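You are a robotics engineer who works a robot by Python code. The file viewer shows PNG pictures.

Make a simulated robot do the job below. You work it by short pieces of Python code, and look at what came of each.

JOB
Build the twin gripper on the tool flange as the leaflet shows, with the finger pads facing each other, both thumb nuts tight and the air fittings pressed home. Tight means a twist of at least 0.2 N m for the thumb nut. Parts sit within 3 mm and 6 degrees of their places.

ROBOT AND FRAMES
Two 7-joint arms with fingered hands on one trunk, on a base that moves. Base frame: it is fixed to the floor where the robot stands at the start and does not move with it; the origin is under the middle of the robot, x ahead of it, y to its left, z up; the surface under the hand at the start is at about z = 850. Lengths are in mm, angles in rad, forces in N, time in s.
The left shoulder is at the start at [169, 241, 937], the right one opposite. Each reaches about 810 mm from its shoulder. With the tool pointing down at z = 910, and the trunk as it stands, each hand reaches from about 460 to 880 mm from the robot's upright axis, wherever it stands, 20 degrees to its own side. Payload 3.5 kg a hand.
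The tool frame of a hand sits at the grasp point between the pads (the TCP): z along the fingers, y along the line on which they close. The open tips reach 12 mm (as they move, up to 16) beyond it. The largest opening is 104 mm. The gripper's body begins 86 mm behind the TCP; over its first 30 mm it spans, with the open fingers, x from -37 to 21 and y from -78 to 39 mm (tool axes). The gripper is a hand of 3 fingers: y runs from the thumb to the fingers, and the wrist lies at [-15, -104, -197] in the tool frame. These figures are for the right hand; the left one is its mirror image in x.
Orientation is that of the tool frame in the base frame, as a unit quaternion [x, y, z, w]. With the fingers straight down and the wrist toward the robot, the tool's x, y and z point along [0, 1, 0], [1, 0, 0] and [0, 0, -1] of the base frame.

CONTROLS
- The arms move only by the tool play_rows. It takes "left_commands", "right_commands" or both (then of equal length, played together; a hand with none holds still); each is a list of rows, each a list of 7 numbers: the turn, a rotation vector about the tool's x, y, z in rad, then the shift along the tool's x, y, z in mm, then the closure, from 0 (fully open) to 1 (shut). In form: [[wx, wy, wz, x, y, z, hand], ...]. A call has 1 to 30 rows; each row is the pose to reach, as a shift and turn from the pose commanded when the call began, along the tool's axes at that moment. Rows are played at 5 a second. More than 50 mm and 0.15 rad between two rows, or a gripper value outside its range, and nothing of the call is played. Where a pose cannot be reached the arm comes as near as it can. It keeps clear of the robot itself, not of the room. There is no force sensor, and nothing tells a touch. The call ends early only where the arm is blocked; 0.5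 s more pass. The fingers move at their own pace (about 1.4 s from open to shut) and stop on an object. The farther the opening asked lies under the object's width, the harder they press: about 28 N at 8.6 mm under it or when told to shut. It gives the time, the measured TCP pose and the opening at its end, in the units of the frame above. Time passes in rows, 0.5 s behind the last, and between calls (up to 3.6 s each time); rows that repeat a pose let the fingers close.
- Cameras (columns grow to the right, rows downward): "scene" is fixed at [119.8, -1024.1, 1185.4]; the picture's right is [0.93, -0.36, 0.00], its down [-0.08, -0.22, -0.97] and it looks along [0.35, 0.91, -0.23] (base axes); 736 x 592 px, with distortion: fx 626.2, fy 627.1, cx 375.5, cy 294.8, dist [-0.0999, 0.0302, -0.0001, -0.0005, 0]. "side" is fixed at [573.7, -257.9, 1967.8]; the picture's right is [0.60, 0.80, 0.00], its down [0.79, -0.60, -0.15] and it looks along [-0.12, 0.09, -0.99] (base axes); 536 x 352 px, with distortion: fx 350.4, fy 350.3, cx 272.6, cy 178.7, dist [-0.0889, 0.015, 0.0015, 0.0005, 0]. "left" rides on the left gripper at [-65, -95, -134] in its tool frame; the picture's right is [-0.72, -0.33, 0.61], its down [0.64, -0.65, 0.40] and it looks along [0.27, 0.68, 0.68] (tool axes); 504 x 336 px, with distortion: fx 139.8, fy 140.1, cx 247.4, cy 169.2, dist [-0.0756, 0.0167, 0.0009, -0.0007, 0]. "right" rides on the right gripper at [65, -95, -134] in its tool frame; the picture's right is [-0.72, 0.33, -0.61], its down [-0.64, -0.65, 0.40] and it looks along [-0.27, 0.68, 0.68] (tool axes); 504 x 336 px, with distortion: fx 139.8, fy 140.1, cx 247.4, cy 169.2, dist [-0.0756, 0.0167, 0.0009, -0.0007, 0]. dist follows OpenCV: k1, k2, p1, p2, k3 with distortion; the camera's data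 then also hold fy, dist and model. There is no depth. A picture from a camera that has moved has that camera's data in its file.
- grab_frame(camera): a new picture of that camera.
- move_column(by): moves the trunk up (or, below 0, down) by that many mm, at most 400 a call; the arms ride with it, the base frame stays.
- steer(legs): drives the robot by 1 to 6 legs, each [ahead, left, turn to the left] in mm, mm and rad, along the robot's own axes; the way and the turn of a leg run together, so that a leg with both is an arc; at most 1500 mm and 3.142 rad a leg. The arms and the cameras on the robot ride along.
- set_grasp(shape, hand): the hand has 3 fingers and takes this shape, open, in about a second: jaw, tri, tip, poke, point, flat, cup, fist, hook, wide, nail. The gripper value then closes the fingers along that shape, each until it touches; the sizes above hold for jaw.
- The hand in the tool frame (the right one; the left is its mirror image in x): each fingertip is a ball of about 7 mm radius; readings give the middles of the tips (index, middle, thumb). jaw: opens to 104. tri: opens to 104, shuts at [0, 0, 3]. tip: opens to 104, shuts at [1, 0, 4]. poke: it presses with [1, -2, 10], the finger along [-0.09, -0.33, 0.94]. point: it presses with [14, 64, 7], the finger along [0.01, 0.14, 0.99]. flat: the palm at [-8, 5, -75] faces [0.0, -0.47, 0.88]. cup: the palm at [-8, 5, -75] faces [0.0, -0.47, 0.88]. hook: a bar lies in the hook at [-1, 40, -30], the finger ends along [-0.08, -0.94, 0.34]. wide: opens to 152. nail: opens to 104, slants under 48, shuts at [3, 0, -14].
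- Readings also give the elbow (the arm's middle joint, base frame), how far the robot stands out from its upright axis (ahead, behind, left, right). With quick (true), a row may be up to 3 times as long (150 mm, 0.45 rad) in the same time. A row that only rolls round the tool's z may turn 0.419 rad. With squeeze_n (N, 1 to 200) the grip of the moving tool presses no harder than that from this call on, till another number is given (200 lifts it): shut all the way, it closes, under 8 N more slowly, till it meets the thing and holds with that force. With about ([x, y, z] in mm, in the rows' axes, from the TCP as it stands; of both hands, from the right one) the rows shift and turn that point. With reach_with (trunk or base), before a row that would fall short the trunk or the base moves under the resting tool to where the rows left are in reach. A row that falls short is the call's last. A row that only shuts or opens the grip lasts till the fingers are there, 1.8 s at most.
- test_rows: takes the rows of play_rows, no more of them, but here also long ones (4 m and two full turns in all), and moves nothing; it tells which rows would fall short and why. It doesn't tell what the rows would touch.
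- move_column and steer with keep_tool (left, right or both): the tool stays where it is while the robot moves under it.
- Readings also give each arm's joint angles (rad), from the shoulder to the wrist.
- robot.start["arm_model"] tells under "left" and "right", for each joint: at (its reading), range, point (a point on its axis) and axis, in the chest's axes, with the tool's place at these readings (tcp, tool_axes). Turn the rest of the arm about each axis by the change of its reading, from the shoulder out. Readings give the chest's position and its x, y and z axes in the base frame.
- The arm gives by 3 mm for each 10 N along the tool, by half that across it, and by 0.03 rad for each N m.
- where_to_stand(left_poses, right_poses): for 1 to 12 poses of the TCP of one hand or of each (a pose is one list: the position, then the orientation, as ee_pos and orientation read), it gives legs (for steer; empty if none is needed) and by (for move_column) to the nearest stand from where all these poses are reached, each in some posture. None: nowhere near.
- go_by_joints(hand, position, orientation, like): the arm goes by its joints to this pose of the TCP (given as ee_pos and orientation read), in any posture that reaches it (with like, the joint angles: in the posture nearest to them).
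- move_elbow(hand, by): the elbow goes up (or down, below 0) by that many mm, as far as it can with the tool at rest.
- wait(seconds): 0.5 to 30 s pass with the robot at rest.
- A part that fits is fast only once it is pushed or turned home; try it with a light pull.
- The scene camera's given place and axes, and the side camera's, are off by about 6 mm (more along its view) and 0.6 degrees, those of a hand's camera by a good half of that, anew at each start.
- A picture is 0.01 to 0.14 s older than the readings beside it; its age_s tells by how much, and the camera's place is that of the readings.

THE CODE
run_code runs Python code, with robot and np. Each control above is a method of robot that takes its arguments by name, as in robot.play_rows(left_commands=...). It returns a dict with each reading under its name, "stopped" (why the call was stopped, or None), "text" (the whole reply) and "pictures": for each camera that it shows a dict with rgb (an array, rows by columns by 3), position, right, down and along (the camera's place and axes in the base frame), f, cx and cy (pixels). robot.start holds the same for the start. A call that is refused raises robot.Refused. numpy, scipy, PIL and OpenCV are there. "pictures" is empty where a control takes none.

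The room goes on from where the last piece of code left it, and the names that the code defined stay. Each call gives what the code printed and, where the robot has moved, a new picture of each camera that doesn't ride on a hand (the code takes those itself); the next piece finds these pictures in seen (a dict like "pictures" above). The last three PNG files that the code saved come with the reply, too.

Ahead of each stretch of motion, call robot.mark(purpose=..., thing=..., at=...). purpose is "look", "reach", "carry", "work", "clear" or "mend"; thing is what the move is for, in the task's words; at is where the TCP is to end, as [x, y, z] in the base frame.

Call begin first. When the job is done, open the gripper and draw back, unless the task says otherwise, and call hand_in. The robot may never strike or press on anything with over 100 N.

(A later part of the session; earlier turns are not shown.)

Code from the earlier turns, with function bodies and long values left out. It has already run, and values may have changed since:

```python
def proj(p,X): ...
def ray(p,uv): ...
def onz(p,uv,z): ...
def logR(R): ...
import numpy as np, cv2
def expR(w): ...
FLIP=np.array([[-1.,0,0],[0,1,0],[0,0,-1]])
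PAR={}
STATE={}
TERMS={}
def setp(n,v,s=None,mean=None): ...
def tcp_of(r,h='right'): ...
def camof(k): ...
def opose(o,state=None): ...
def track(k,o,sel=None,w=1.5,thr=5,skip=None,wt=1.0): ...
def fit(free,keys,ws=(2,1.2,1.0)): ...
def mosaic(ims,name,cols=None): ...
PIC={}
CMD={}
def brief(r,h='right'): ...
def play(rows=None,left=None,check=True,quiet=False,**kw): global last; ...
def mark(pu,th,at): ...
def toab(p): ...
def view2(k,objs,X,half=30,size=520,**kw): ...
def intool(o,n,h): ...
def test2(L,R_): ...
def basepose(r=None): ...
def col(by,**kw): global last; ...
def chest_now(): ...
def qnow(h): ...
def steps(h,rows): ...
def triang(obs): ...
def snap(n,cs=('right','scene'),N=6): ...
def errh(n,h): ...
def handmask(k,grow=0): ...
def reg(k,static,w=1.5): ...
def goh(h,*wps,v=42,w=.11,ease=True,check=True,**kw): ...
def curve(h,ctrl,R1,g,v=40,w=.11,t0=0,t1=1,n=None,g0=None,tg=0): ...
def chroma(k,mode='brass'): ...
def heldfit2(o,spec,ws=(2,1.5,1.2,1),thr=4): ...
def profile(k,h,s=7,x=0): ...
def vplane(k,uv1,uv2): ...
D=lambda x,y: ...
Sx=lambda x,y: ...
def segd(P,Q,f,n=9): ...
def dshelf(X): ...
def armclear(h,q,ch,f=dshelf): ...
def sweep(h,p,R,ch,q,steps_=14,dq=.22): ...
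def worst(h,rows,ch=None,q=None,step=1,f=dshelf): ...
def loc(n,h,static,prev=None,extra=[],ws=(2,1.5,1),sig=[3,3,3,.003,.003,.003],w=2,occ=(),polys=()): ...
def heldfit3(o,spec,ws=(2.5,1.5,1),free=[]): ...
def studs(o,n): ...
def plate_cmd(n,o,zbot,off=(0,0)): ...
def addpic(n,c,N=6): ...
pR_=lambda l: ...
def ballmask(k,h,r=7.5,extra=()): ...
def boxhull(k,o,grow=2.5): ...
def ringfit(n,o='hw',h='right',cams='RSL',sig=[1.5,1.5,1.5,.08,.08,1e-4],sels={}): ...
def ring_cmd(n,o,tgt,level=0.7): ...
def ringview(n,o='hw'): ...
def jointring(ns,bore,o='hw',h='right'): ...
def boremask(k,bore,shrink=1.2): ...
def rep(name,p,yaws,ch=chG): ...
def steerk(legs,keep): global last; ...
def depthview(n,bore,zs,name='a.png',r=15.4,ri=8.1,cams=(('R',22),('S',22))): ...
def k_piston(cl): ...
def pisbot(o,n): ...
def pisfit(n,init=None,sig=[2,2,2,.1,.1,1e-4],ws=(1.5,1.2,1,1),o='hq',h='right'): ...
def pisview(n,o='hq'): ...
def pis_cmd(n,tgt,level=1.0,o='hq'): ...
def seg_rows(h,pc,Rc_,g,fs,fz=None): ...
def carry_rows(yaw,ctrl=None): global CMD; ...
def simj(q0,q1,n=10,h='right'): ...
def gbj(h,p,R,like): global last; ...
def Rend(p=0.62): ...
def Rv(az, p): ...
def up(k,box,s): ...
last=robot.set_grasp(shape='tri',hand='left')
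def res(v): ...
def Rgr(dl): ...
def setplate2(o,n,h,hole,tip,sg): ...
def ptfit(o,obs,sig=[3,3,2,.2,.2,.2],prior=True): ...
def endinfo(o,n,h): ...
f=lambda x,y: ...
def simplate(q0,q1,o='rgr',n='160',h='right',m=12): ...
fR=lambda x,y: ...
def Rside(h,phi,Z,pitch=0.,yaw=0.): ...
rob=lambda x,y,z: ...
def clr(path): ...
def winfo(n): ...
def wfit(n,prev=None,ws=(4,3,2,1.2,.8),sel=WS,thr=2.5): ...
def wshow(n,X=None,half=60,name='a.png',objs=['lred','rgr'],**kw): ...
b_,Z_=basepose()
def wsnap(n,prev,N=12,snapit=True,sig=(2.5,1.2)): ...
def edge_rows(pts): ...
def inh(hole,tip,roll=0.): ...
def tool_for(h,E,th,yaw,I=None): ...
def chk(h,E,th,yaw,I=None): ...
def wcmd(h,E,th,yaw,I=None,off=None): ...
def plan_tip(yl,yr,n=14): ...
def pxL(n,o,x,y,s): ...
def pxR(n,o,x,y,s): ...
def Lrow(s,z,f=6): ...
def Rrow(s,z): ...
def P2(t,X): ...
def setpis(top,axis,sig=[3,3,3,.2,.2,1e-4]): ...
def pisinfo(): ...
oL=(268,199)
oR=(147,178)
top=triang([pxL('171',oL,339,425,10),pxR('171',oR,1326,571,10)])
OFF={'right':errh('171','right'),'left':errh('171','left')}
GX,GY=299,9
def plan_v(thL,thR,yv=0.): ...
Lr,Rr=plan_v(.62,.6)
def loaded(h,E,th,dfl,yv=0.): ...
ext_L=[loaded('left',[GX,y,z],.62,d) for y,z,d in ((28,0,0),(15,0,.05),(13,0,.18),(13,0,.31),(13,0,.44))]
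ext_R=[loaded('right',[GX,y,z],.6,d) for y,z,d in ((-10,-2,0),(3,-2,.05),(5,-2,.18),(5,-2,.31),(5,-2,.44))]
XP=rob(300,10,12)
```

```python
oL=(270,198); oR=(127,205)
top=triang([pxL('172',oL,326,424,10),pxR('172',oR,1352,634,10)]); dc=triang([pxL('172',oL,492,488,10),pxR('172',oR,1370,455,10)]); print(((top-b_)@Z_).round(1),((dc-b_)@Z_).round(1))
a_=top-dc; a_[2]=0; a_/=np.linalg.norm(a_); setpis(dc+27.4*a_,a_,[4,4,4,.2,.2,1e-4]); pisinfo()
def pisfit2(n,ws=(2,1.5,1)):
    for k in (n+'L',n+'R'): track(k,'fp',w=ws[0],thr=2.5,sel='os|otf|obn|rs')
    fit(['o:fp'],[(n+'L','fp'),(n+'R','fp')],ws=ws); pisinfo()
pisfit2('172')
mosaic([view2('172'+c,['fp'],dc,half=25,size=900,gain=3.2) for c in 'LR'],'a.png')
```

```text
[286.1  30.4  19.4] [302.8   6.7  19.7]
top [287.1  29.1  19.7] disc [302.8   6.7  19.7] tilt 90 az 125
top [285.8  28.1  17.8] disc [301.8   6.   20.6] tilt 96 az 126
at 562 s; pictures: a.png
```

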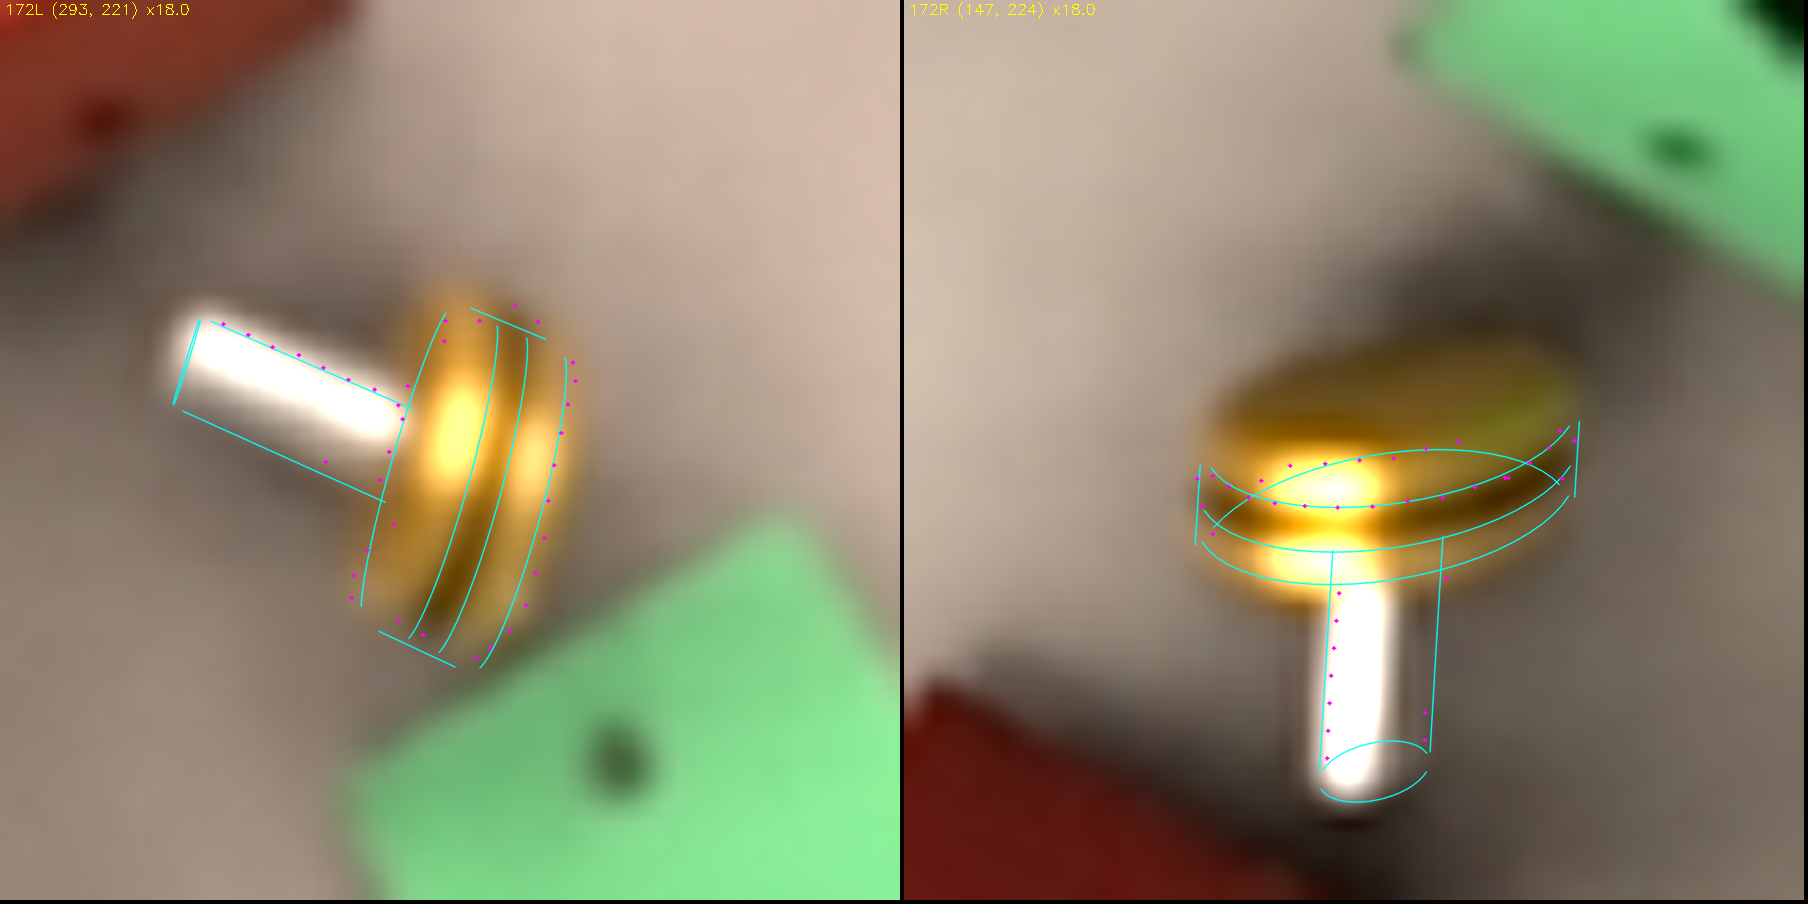

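```python
CL0=CMD['left']; CR0=CMD['right']
def VL(y,z,d=0.,x=4.): return (CL0[0]+Z_@np.array([x,-y,z]),CL0[1]@expR([d,0,0]),1.)
def VR(y,z,d=0.,x=3.): return (CR0[0]+Z_@np.array([x,y,z]),CR0[1]@expR([d,0,0]),1.)
Rr=[VR(*v) for v in ((3,-2),(8,-3),(13,-3),(17,-3),(19,-3),(20,-3),(21,-3),(21,-3),(21,-3))]
Lr=[VL(*v) for v in ((3,-1.5),(7,-2.5),(12,-2.5),(16,-2.5),(20,-2.5),(24,-2.5),(27,-2.5),(30,-2.5),(32,-2.5))]
def wplay(Lr,Rr):
    if not test2(Lr,Rr): raise RuntimeError('reach')
    play(Rr,left=Lr,check=False,quiet=True)
    print('t',last['time'],'L',last['left_fingertips'],'R',last['right_fingertips'],[(tcp_of(last,h)[0]-CMD[h][0]).round(1).tolist() for h in ('left','right')])
wplay(Lr,Rr)
W=wsnap('173','172'); wshow('173',X=XP,half=35,objs=['lred','rgr'])
```

```text
t 563.9 L [[-9.7, 4.6, 4.4], [9.2, 5.3, 3.0], [-1.6, -6.8, 1.8]] R [[8.9, 0.1, 3.4], [-9.3, 2.5, 2.7], [-0.2, -6.8, 2.1]] [[-2.2, -0.1, 0.8], [-0.8, 0.3, -1.0]]
lred edge [[278.4, 11.3, 3.7], [334.4, 11.0, 4.5]] th 0.629 pitch 0.010 | lred hole [-2.1 -4.7  0.5] tip [ -0.9 -24.5 157.3] roll 0.018
rgr edge [[268.1, 0.4, -0.1], [324.1, 0.0, -2.1]] th 0.593 pitch -0.032 | rgr hole [-0.8 -3.1  2.2] tip [ -1.8 -40.3 155.8] roll 0.015
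red edge over gasket face [11.5 13.1] up it [-2.6 -0.3] | gasket edge over red face [6.7 5.1] up it [ -9.4 -11.8] nL [-0.036 -2.765 -1.147  0.     0.007 -0.001]
at 564 s; pictures: scene, side, a.png
```

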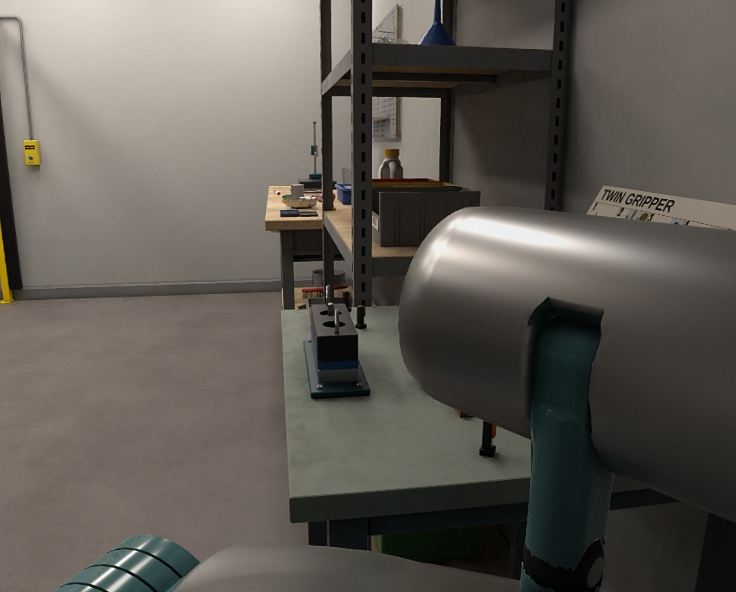

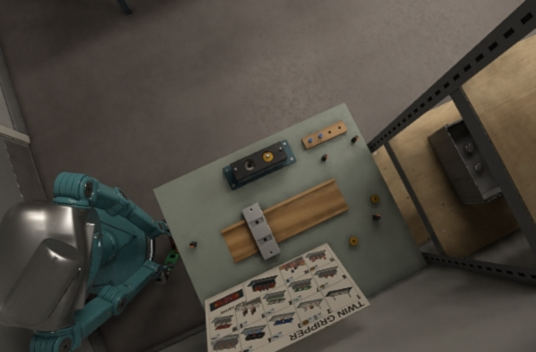

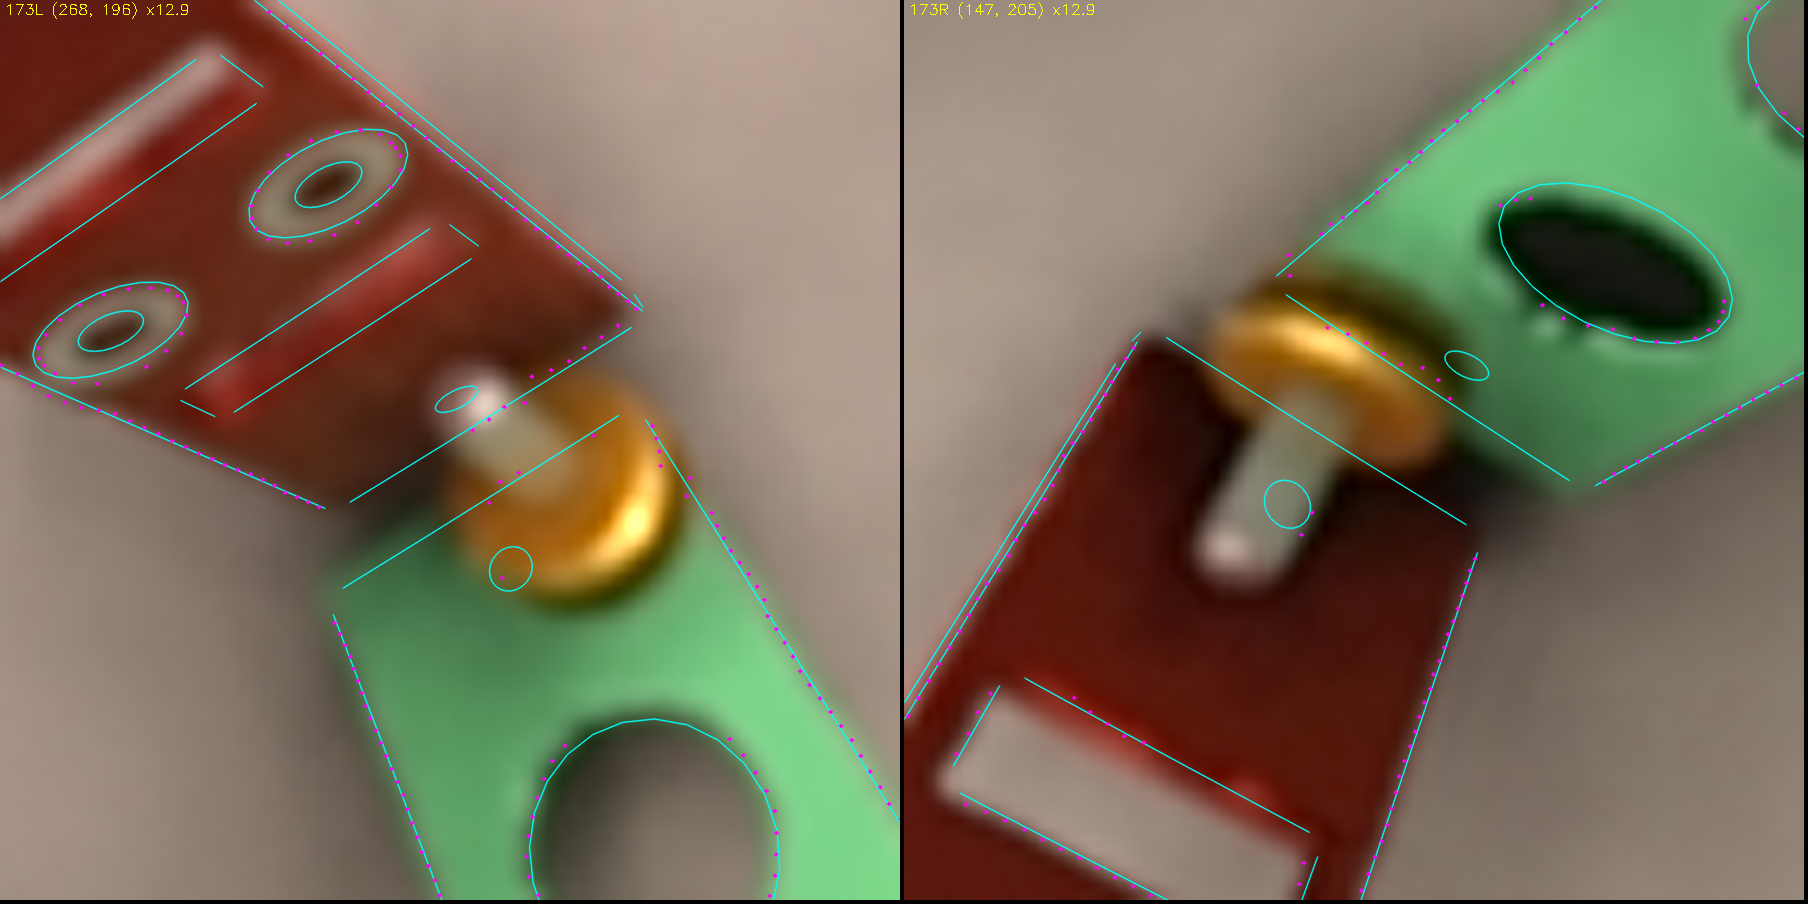

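```python
Rr=[VR(*v) for v in ((22,-3),(23,-3),(24,-3),(24,-3),(24,-3,.08),(24,-3,.18),(24,-3,.28),(24,-3,.36),(24,-3,.42))]
Lr=[VL(*v) for v in ((34,-2.5),(36,-2.5),(38,-2.5),(40,-2.5),(40,-2.5,.06),(40,-2.5,.15),(40,-2.5,.25),(40,-2.5,.33),(40,-2.5,.39))]
wplay(Lr,Rr)
snap('174',('right','left'),N=12); setplate2('rgr','174','right',[-.5,-1.7,3],[-1,24,159],1); setplate2('lred','174','left',[-1,-3.5,1.5],[0,36,154],1)
W=wsnap('174','173',snapit=False); wshow('174',X=XP,half=45,objs=['lred','rgr'])
```

```text
t 566.2 L [[-9.7, 3.5, 3.5], [9.5, 4.7, 3.3], [-0.5, -9.5, 3.0]] R [[8.0, -0.1, 2.9], [-8.9, 0.5, 2.6], [-0.3, -8.2, 1.8]] [[-0.7, -1.5, -1.8], [0.6, 0.3, -0.9]]
lred edge [[280.8, 4.6, 1.4], [336.8, 5.0, 2.4]] th 0.604 pitch 0.022 | lred hole [-0.3 -1.8 -0.1] tip [ -1.7  39.5 152.4] roll 0.001
rgr edge [[269.6, -0.6, 0.9], [325.6, -1.3, -1.3]] th 0.558 pitch -0.029 | rgr hole [-0.7 -5.1  1.7] tip [ -1.7  27.3 156.4] roll 0.025
red edge over gasket face [5.  7.6] up it [-2. -0.] | gasket edge over red face [4.  3.2] up it [-3.2 -6.4] nL [ 3.716 -3.333  1.55   0.008  0.016 -0.016]
at 566 s; pictures: scene, side, a.png
```

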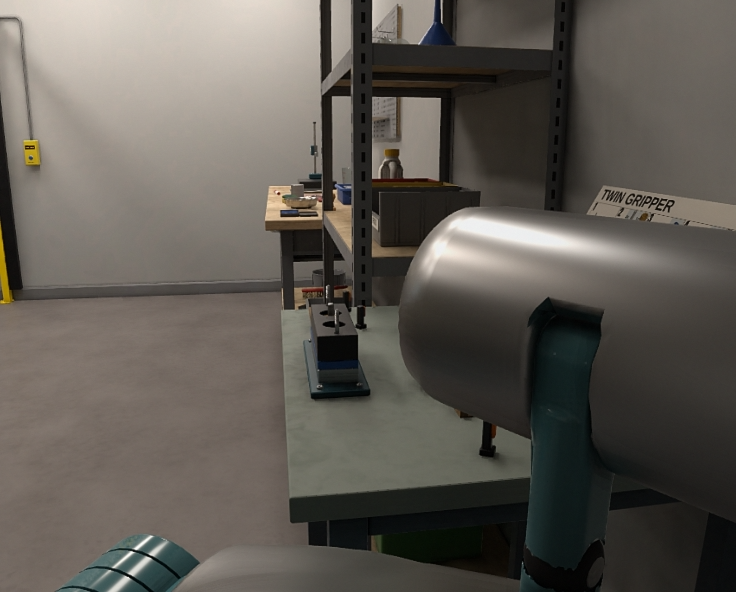

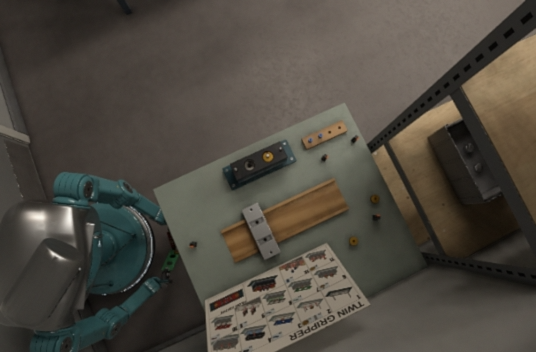

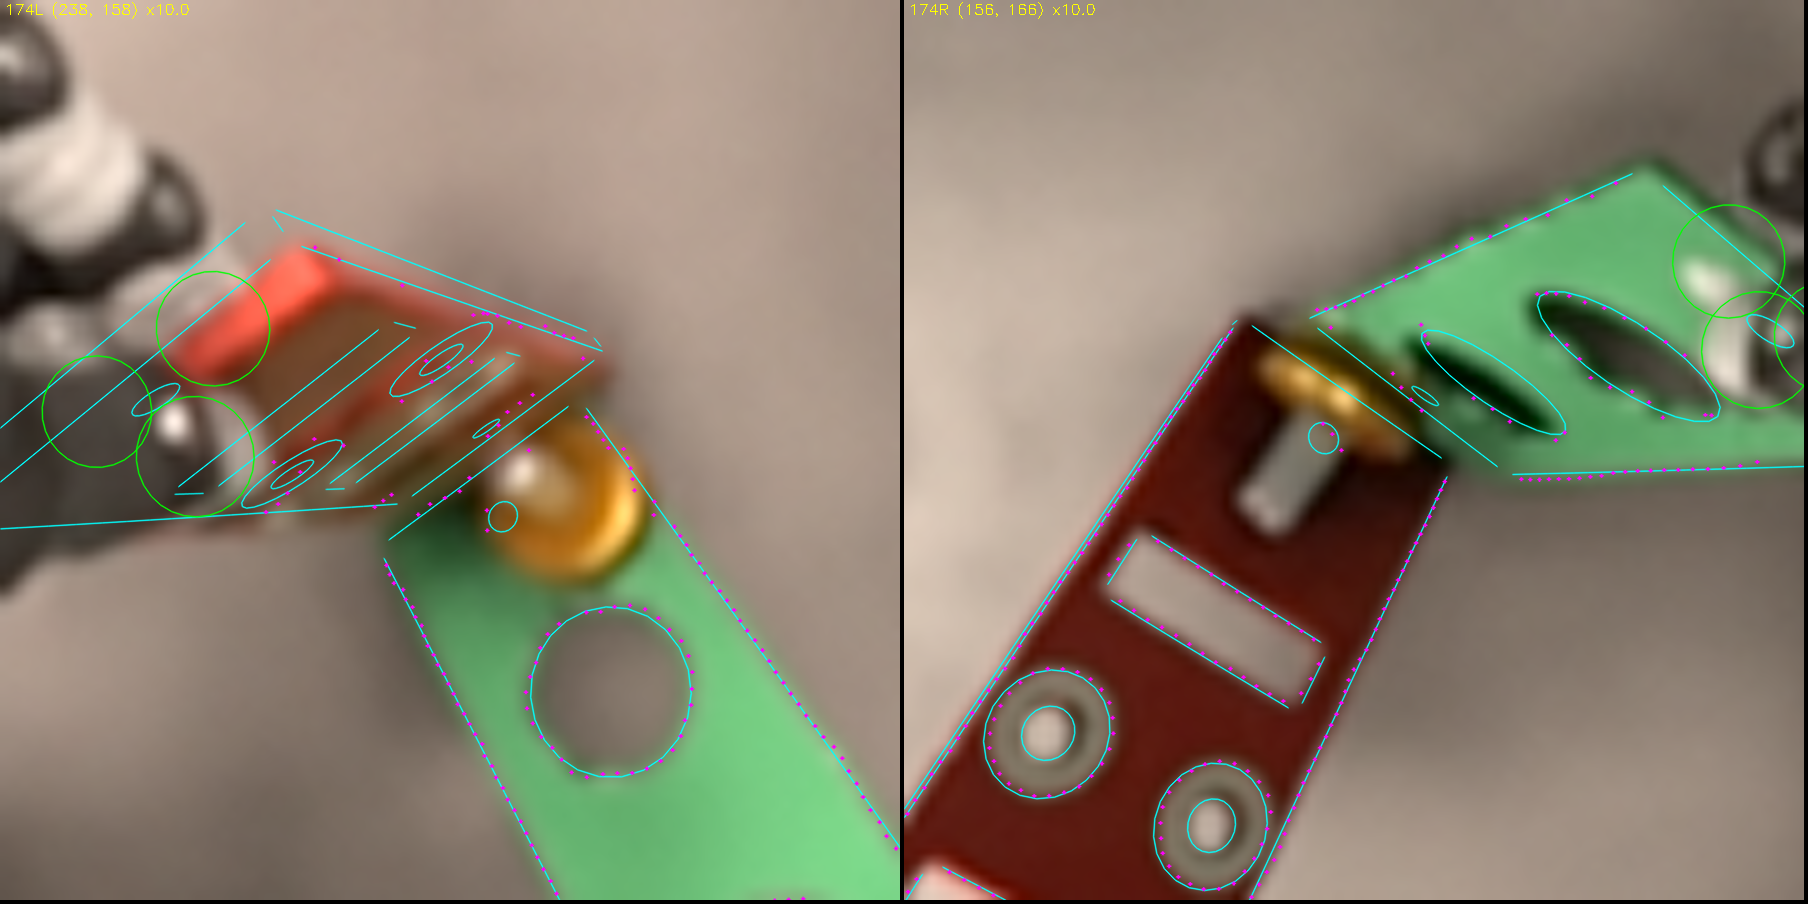

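```python
def wmove(d,pitch=0.,n=6,c=None,dl=0.,dr=0.,spread=0.,xl=(0,0,0),xr=(0,0,0)):
    """both hands shift by d (robot axes); pitch>0 raises the groove's front; dl, dr more preload; spread opens each plate about the apex"""
    b,Z=basepose(); ts=(1-np.cos(np.pi*np.arange(1,n+1)/n))/2; out=[]
    if c is None: c=APEX()
    for h,dd,s,x in (('left',dl,1,xl),('right',dr,-1,xr)):
        p,R=CMD[h]; rows=[]
        for t in ts:
            Q=expR(-t*pitch*Z[:,1])@expR(-s*t*spread*Z[:,0]); rows.append((c+Q@(p-c)+t*Z@(np.array(d,float)+x),Q@R@expR([t*dd,0,0]),1.))
        out.append(rows)
    return out
def APEX():
    pl_,Rl=intool('rgr',WN,'right'); p,R=CMD['right']; return p+R@(pl_+85*Rl[:,0])
WN='174'
wplay(*wmove([0,0,22],pitch=.07,n=7))
W=wsnap('175','174'); WN='175'; wshow('175',X=APEX()+[0,0,15],half=45,objs=['lred','rgr'])
```

```text
t 568.8 L [[-6.7, 4.3, 3.6], [11.0, 3.8, 2.9], [-0.7, -8.7, 3.1]] R [[8.0, -0.1, 2.9], [-8.9, 0.5, 2.6], [-0.3, -8.2, 1.8]] [[-0.8, -2.3, -0.8], [-1.4, -0.9, -0.9]]
lred edge [[272.3, -0.7, 26.3], [328.2, -1.7, 29.3]] th 0.632 pitch 0.043 | lred hole [ 1.8 -0.7 -0.7] tip [  5.1  36.2 152.9] roll -0.012
rgr edge [[263.0, -7.6, 20.4], [319.0, -6.4, 20.8]] th 0.507 pitch -0.005 | rgr hole [ 0.1 -7.   0.4] tip [ -6.8  33.9 152.9] roll 0.015
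red edge over gasket face [8.6 8. ] up it [1.9 5.3] | gasket edge over red face [ 2.5 -0.9] up it [-8.5 -9.3] nL [ 6.192 -4.907  2.671  0.014  0.027 -0.021]
at 569 s; pictures: scene, side, a.png
```

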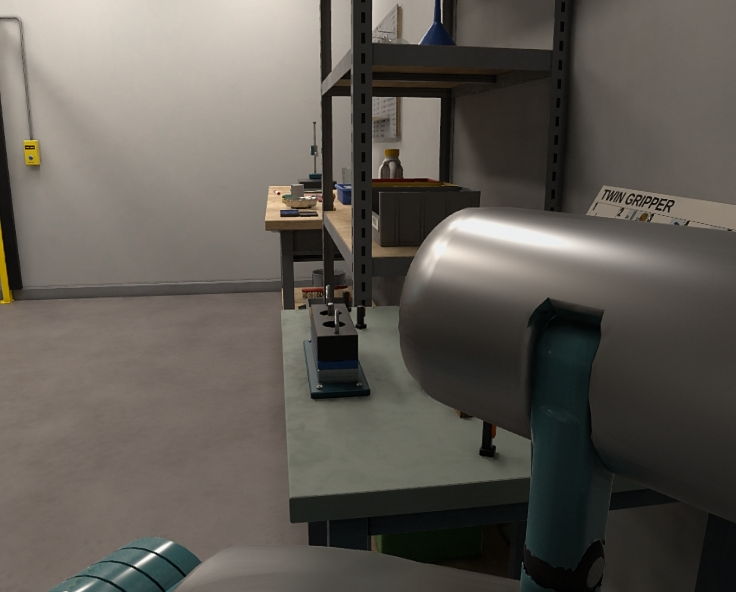

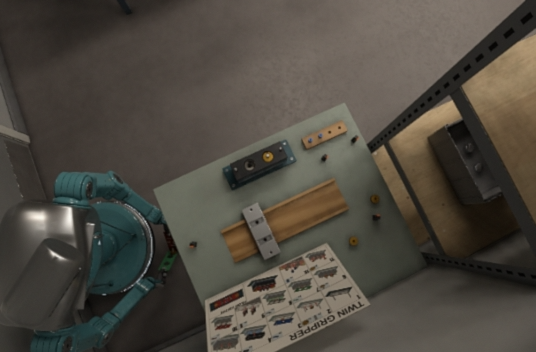

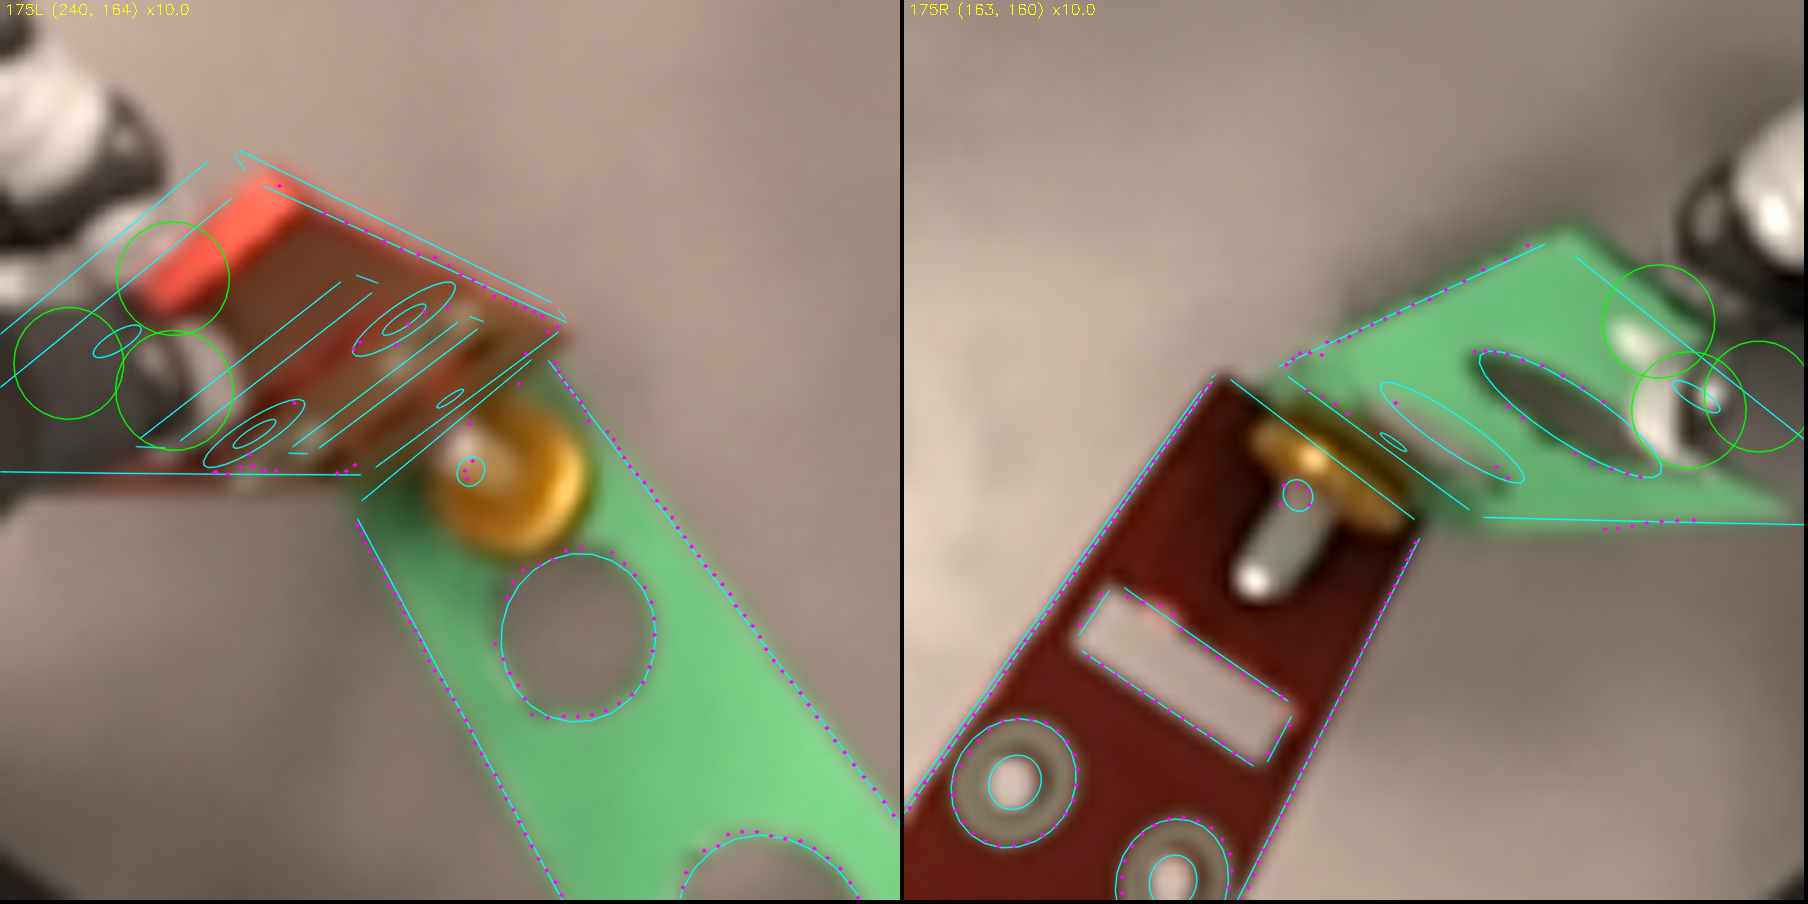

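```python
def mon(n,snapit=True,N=10,show_=True):
    global WN
    if snapit: snap(n,('right','left'),N=N)
    setp('n:%s:left'%n,np.array([0,-2.,0,0,.004,0]),[1.5,1.5,1.5,.003,.003,.003]); setp('n:%s:right'%n,np.zeros(6),[.01,.01,.01,1e-5,1e-5,1e-5]); handmask(n+'L'); handmask(n+'R')
    for o,h,H0 in (('rgr','right',[-.5,-2.5,2.5]),('lred','left',[-.5,-3.5,1.5])):
        for k in [k for k in TERMS if k[1]==o]: del TERMS[k]
        pl_,Rl=intool(o,n,h); m=PAR['o:'+o].copy(); m[:3]+=FLIP.T@(np.array(H0)-(pl_-73*Rl[:,0])); setp('o:'+o,m,[5,5,1.5,.15,.15,.15])
    keys=[(n+'L','rgr'),(n+'R','lred')]; S={'rgr':'t\\+y|t-y|c','lred':'t\\+y|t-y|po|sA|sB'}
    for w in (4,2):
        for k,o in keys: track(k,o,w=w,sel=S[o],thr=3)
        fit(['o:lred','o:rgr'],keys,ws=(w,w*.7))
    track(n+'R','rgr',w=1.2,sel='t\\+y|t-y',thr=3); fit(['n:%s:left'%n,'o:lred','o:rgr'],keys+[(n+'R','rgr')],ws=(1.2,1,.8))
    out=winfo(n); WN=n
    pg,Rg=opose('rgr',n); pr_,Rr_=opose('lred',n); b,Z=basepose(STATE[n]['r']); d=np.cross(Rg[:,2],Rr_[:,2]); d/=np.linalg.norm(d); d*=np.sign(d@Z[:,0])
    c=camof(n+'L'); f=PIC[n+'L']['f32']; s=f.sum(2)+15; m=((f[...,1]-f[...,2])/s>.12)&((f[...,0]-f[...,1])/s>.03)&((f[...,0]-f[...,1])/s<.22)&(f[...,1]>28)
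    u0=proj(c,pg+65*Rg[:,0]+6*Rg[:,2])[0]; vv,uu=np.mgrid[:336,:504]; m&=np.hypot(uu-u0[0],vv-u0[1])<15
    uv=np.array([[uu[m].mean(),vv[m].mean()]]); r=ray(c,uv)[0]; X=c['position']+r*((pg+8*Rg[:,2]-c['position'])@Rg[:,2])/(r@Rg[:,2]); L=Rg.T@(X-pg)
    print('groove pitch (front up) %.3f  piston: %.1f from gasket tip, %.1f ahead of its middle, px %d'%(d[2],85-L[0],L[1]*np.sign(Rg[:,1]@Z[:,0]),m.sum()),'z %.0f'%X[2])
    if show_: wshow(n,X=pg+62*Rg[:,0]+8*Rg[:,2],half=40)
    return out
W=mon('175',False)
```

```text
lred edge [[272.4, -0.9, 26.6], [328.3, -2.1, 29.8]] th 0.631 pitch 0.043 | lred hole [-0.8 -6.9  1.7] tip [  5.4  34.  154.2] roll 0.001
rgr edge [[264.6, -1.9, 21.1], [320.5, -0.6, 22.2]] th 0.550 pitch 0.006 | rgr hole [ 0.  -5.3  2. ] tip [ -5.2  29.1 156.2] roll 0.006
red edge over gasket face [3.4 2.5] up it [4.1 7.2] | gasket edge over red face [-2.1 -5.3] up it [-4.7 -5. ] nL [ 0.658 -3.009 -0.328  0.     0.003 -0.   ]
groove pitch (front up) 0.072  piston: 30.0 from gasket tip, 10.5 ahead of its middle, px 101 z 52
at 569 s; pictures: a.png
```

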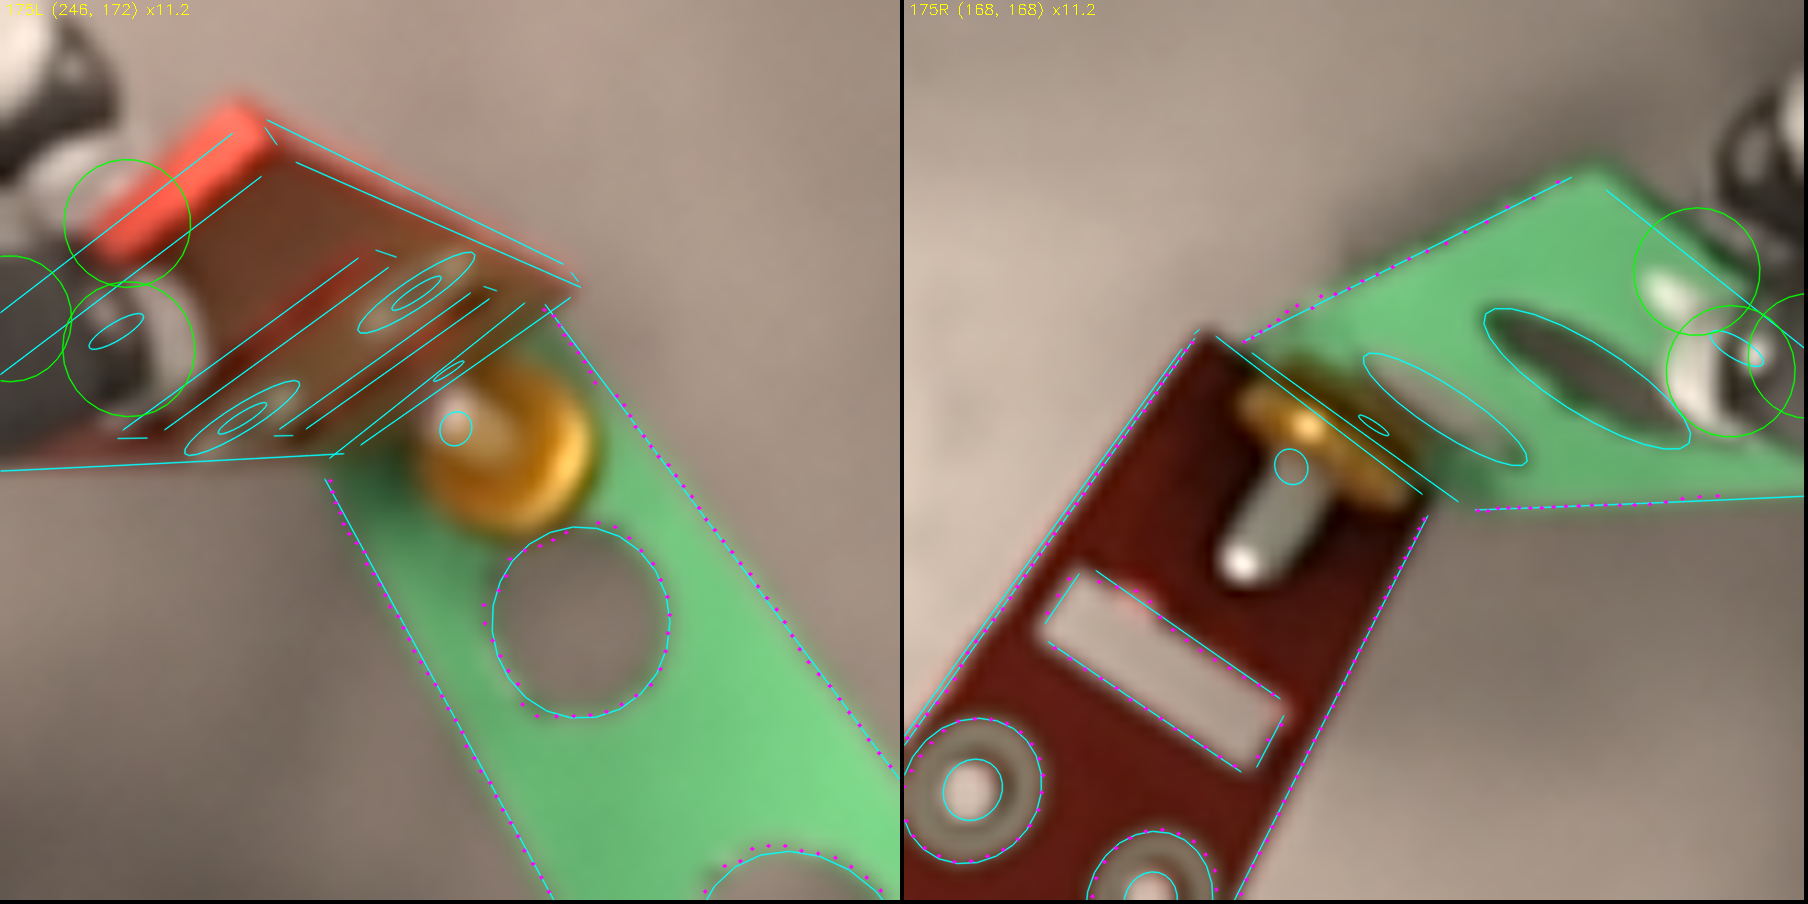

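```python
mark('mend','fallen piston up to the bench',rob(300,-100,900))
Lr,Rr=wmove([12,0,140],pitch=-.03,spread=.10,n=12); print(steps('left',Lr),((Lr[-1][0]-b_)@Z_).round(),((Rr[-1][0]-b_)@Z_).round())
wplay(Lr,Rr)
W=mon('176')
```

```text
(np.float64(16.899379846292117), np.float64(0.013510743021786483)) [314. 113. 282.] [ 309. -102.  285.]
t 571.7 L [[-8.1, 2.8, 3.9], [11.2, 4.9, 2.6], [1.1, -9.0, 3.3]] R [[9.0, -0.3, 2.5], [-9.9, 0.9, 2.8], [-0.9, -7.8, 1.6]] [[-0.8, -0.8, -1.2], [0.1, 0.4, -1.9]]
lred edge [[292.5, -1.6, 166.5], [348.2, -2.8, 172.1]] th 0.753 pitch 0.079 | lred hole [-0.3 -6.6  1.7] tip [ -1.1  31.2 155.1] roll 0.064
rgr edge [[284.8, 0.8, 161.4], [340.8, 0.6, 162.8]] th 0.678 pitch 0.027 | rgr hole [ 0.5 -3.8  1.6] tip [  0.8  26.5 156.7] roll -0.004
red edge over gasket face [1.2 3.1] up it [5.3 9.2] | gasket edge over red face [-4.6 -8.1] up it [-1.6 -4.1] nL [ 1.182 -2.546 -1.052  0.     0.005  0.001]
groove pitch (front up) 0.073  piston: 28.7 from gasket tip, 8.0 ahead of its middle, px 179 z 190
at 572 s; pictures: scene, side, a.png
```

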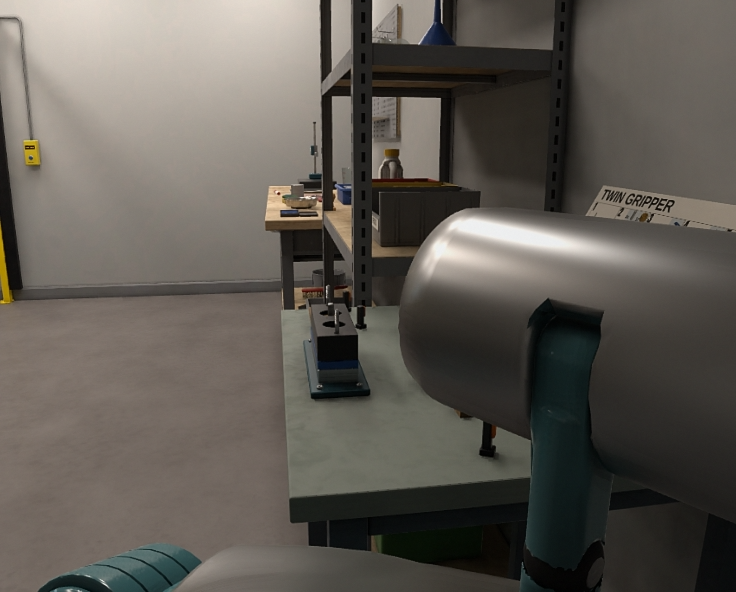

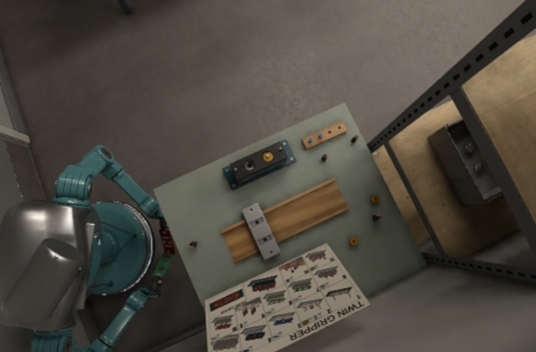

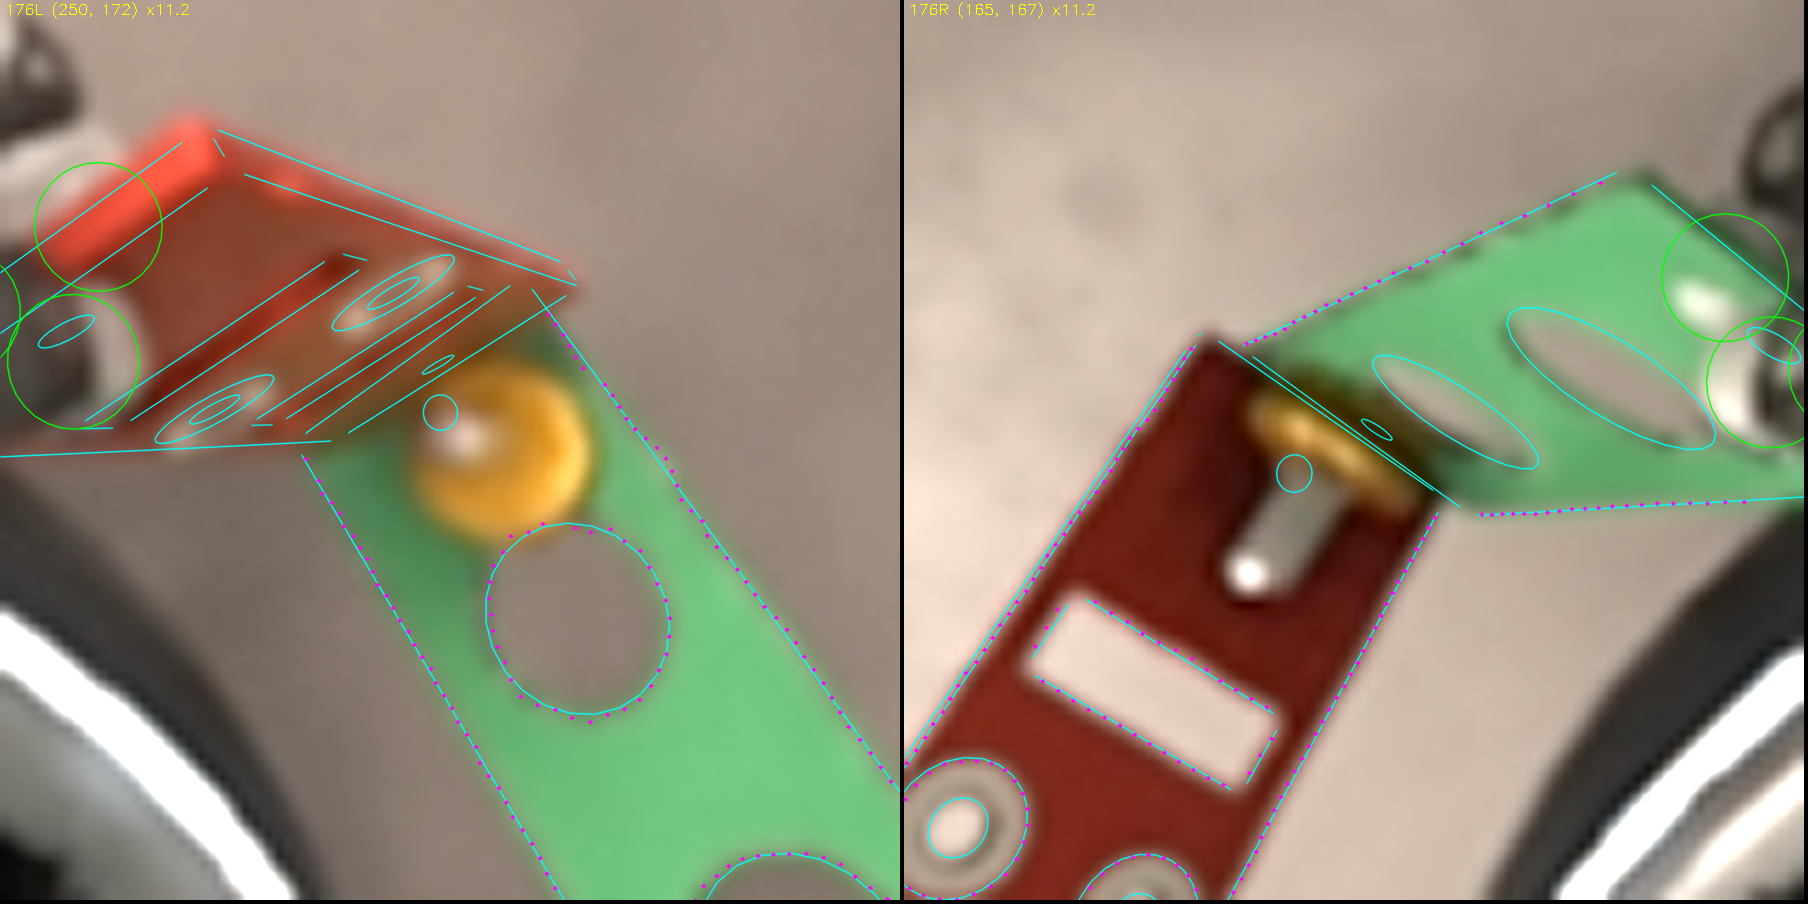

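```python
def dbench(X):
    a_,b2,z=toab(X); return np.hypot(max(341-a_,0),max(-438-b2,0))
print([round(armclear(h,qnow(h),chest_now(),dbench)) for h in ('left','right')],last['left_joint angles'],last['right_joint angles'])
col(330)
W=mon('177')
```

```text
[71, 228] [0.145, 0.534, -0.705, 1.665, 0.461, -0.789, 2.166] [0.415, 0.625, -1.124, 1.717, 0.304, -0.909, 2.637]
dz 331.1 [-330.0, 424.0]
t=576.3 stop=None pos=[ 424.5 -829.8  612.1] yaw=-0.720 tilt=[-0.556  0.528] gap=0.0 tips=[[6.4, 0.3, 3.5], [-9.4, 3.2, 4.3], [-0.9, -5.8, 2.0]]
  q=[0.037, 0.237, -0.518, 1.412, 0.394, -1.122, 1.972] elbow=[403.6, -1144.5, 934.7] chest=[168.3, -963.1, 1236.0] base=[142.5, -989.2, 0.834]
  read-cmd=[ 0.1  0.4 -1.9] rot=[-0.002  0.006 -0.007]
t=576.3 stop=None pos=[ 268.8 -682.5  611.2] yaw=2.339 tilt=[ 0.656 -0.535] gap=0.0 tips=[[-8.5, 2.7, 2.8], [5.2, 6.8, 4.5], [4.0, -4.3, 0.8]]
  q=[-0.016, 0.22, -0.356, 1.361, 0.553, -1.035, 1.724] elbow=[-44.7, -755.2, 936.2] chest=[168.3, -963.1, 1236.0] base=[142.5, -989.2, 0.834]
  read-cmd=[-0.8 -0.8 -1.2] rot=[-0.001  0.001  0.005]
[388.0, 240.0, 362.0, 368.0]
lred edge [[285.5, 7.0, 497.0], [341.2, 4.2, 501.6]] th 0.700 pitch 0.040 | lred hole [ 1.4 -9.8  0.1] tip [  5.   37.5 150.8] roll 0.062
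rgr edge [[284.0, 16.4, 504.4], [339.8, 12.8, 502.8]] th 0.804 pitch 0.037 | rgr hole [ 0.2 -2.2  1.9] tip [  1.8   8.7 159.5] roll 0.076
red edge over gasket face [-11.8  -6.7] up it [1.6 5.4] | gasket edge over red face [-2.3 -5.7] up it [11.8  6.5] nL [-0.27  -1.793  0.47   0.001  0.003 -0.001]
groove pitch (front up) 0.013  piston: 21.3 from gasket tip, -19.9 ahead of its middle, px 7 z 525
at 580 s; pictures: scene, side, a.png
```

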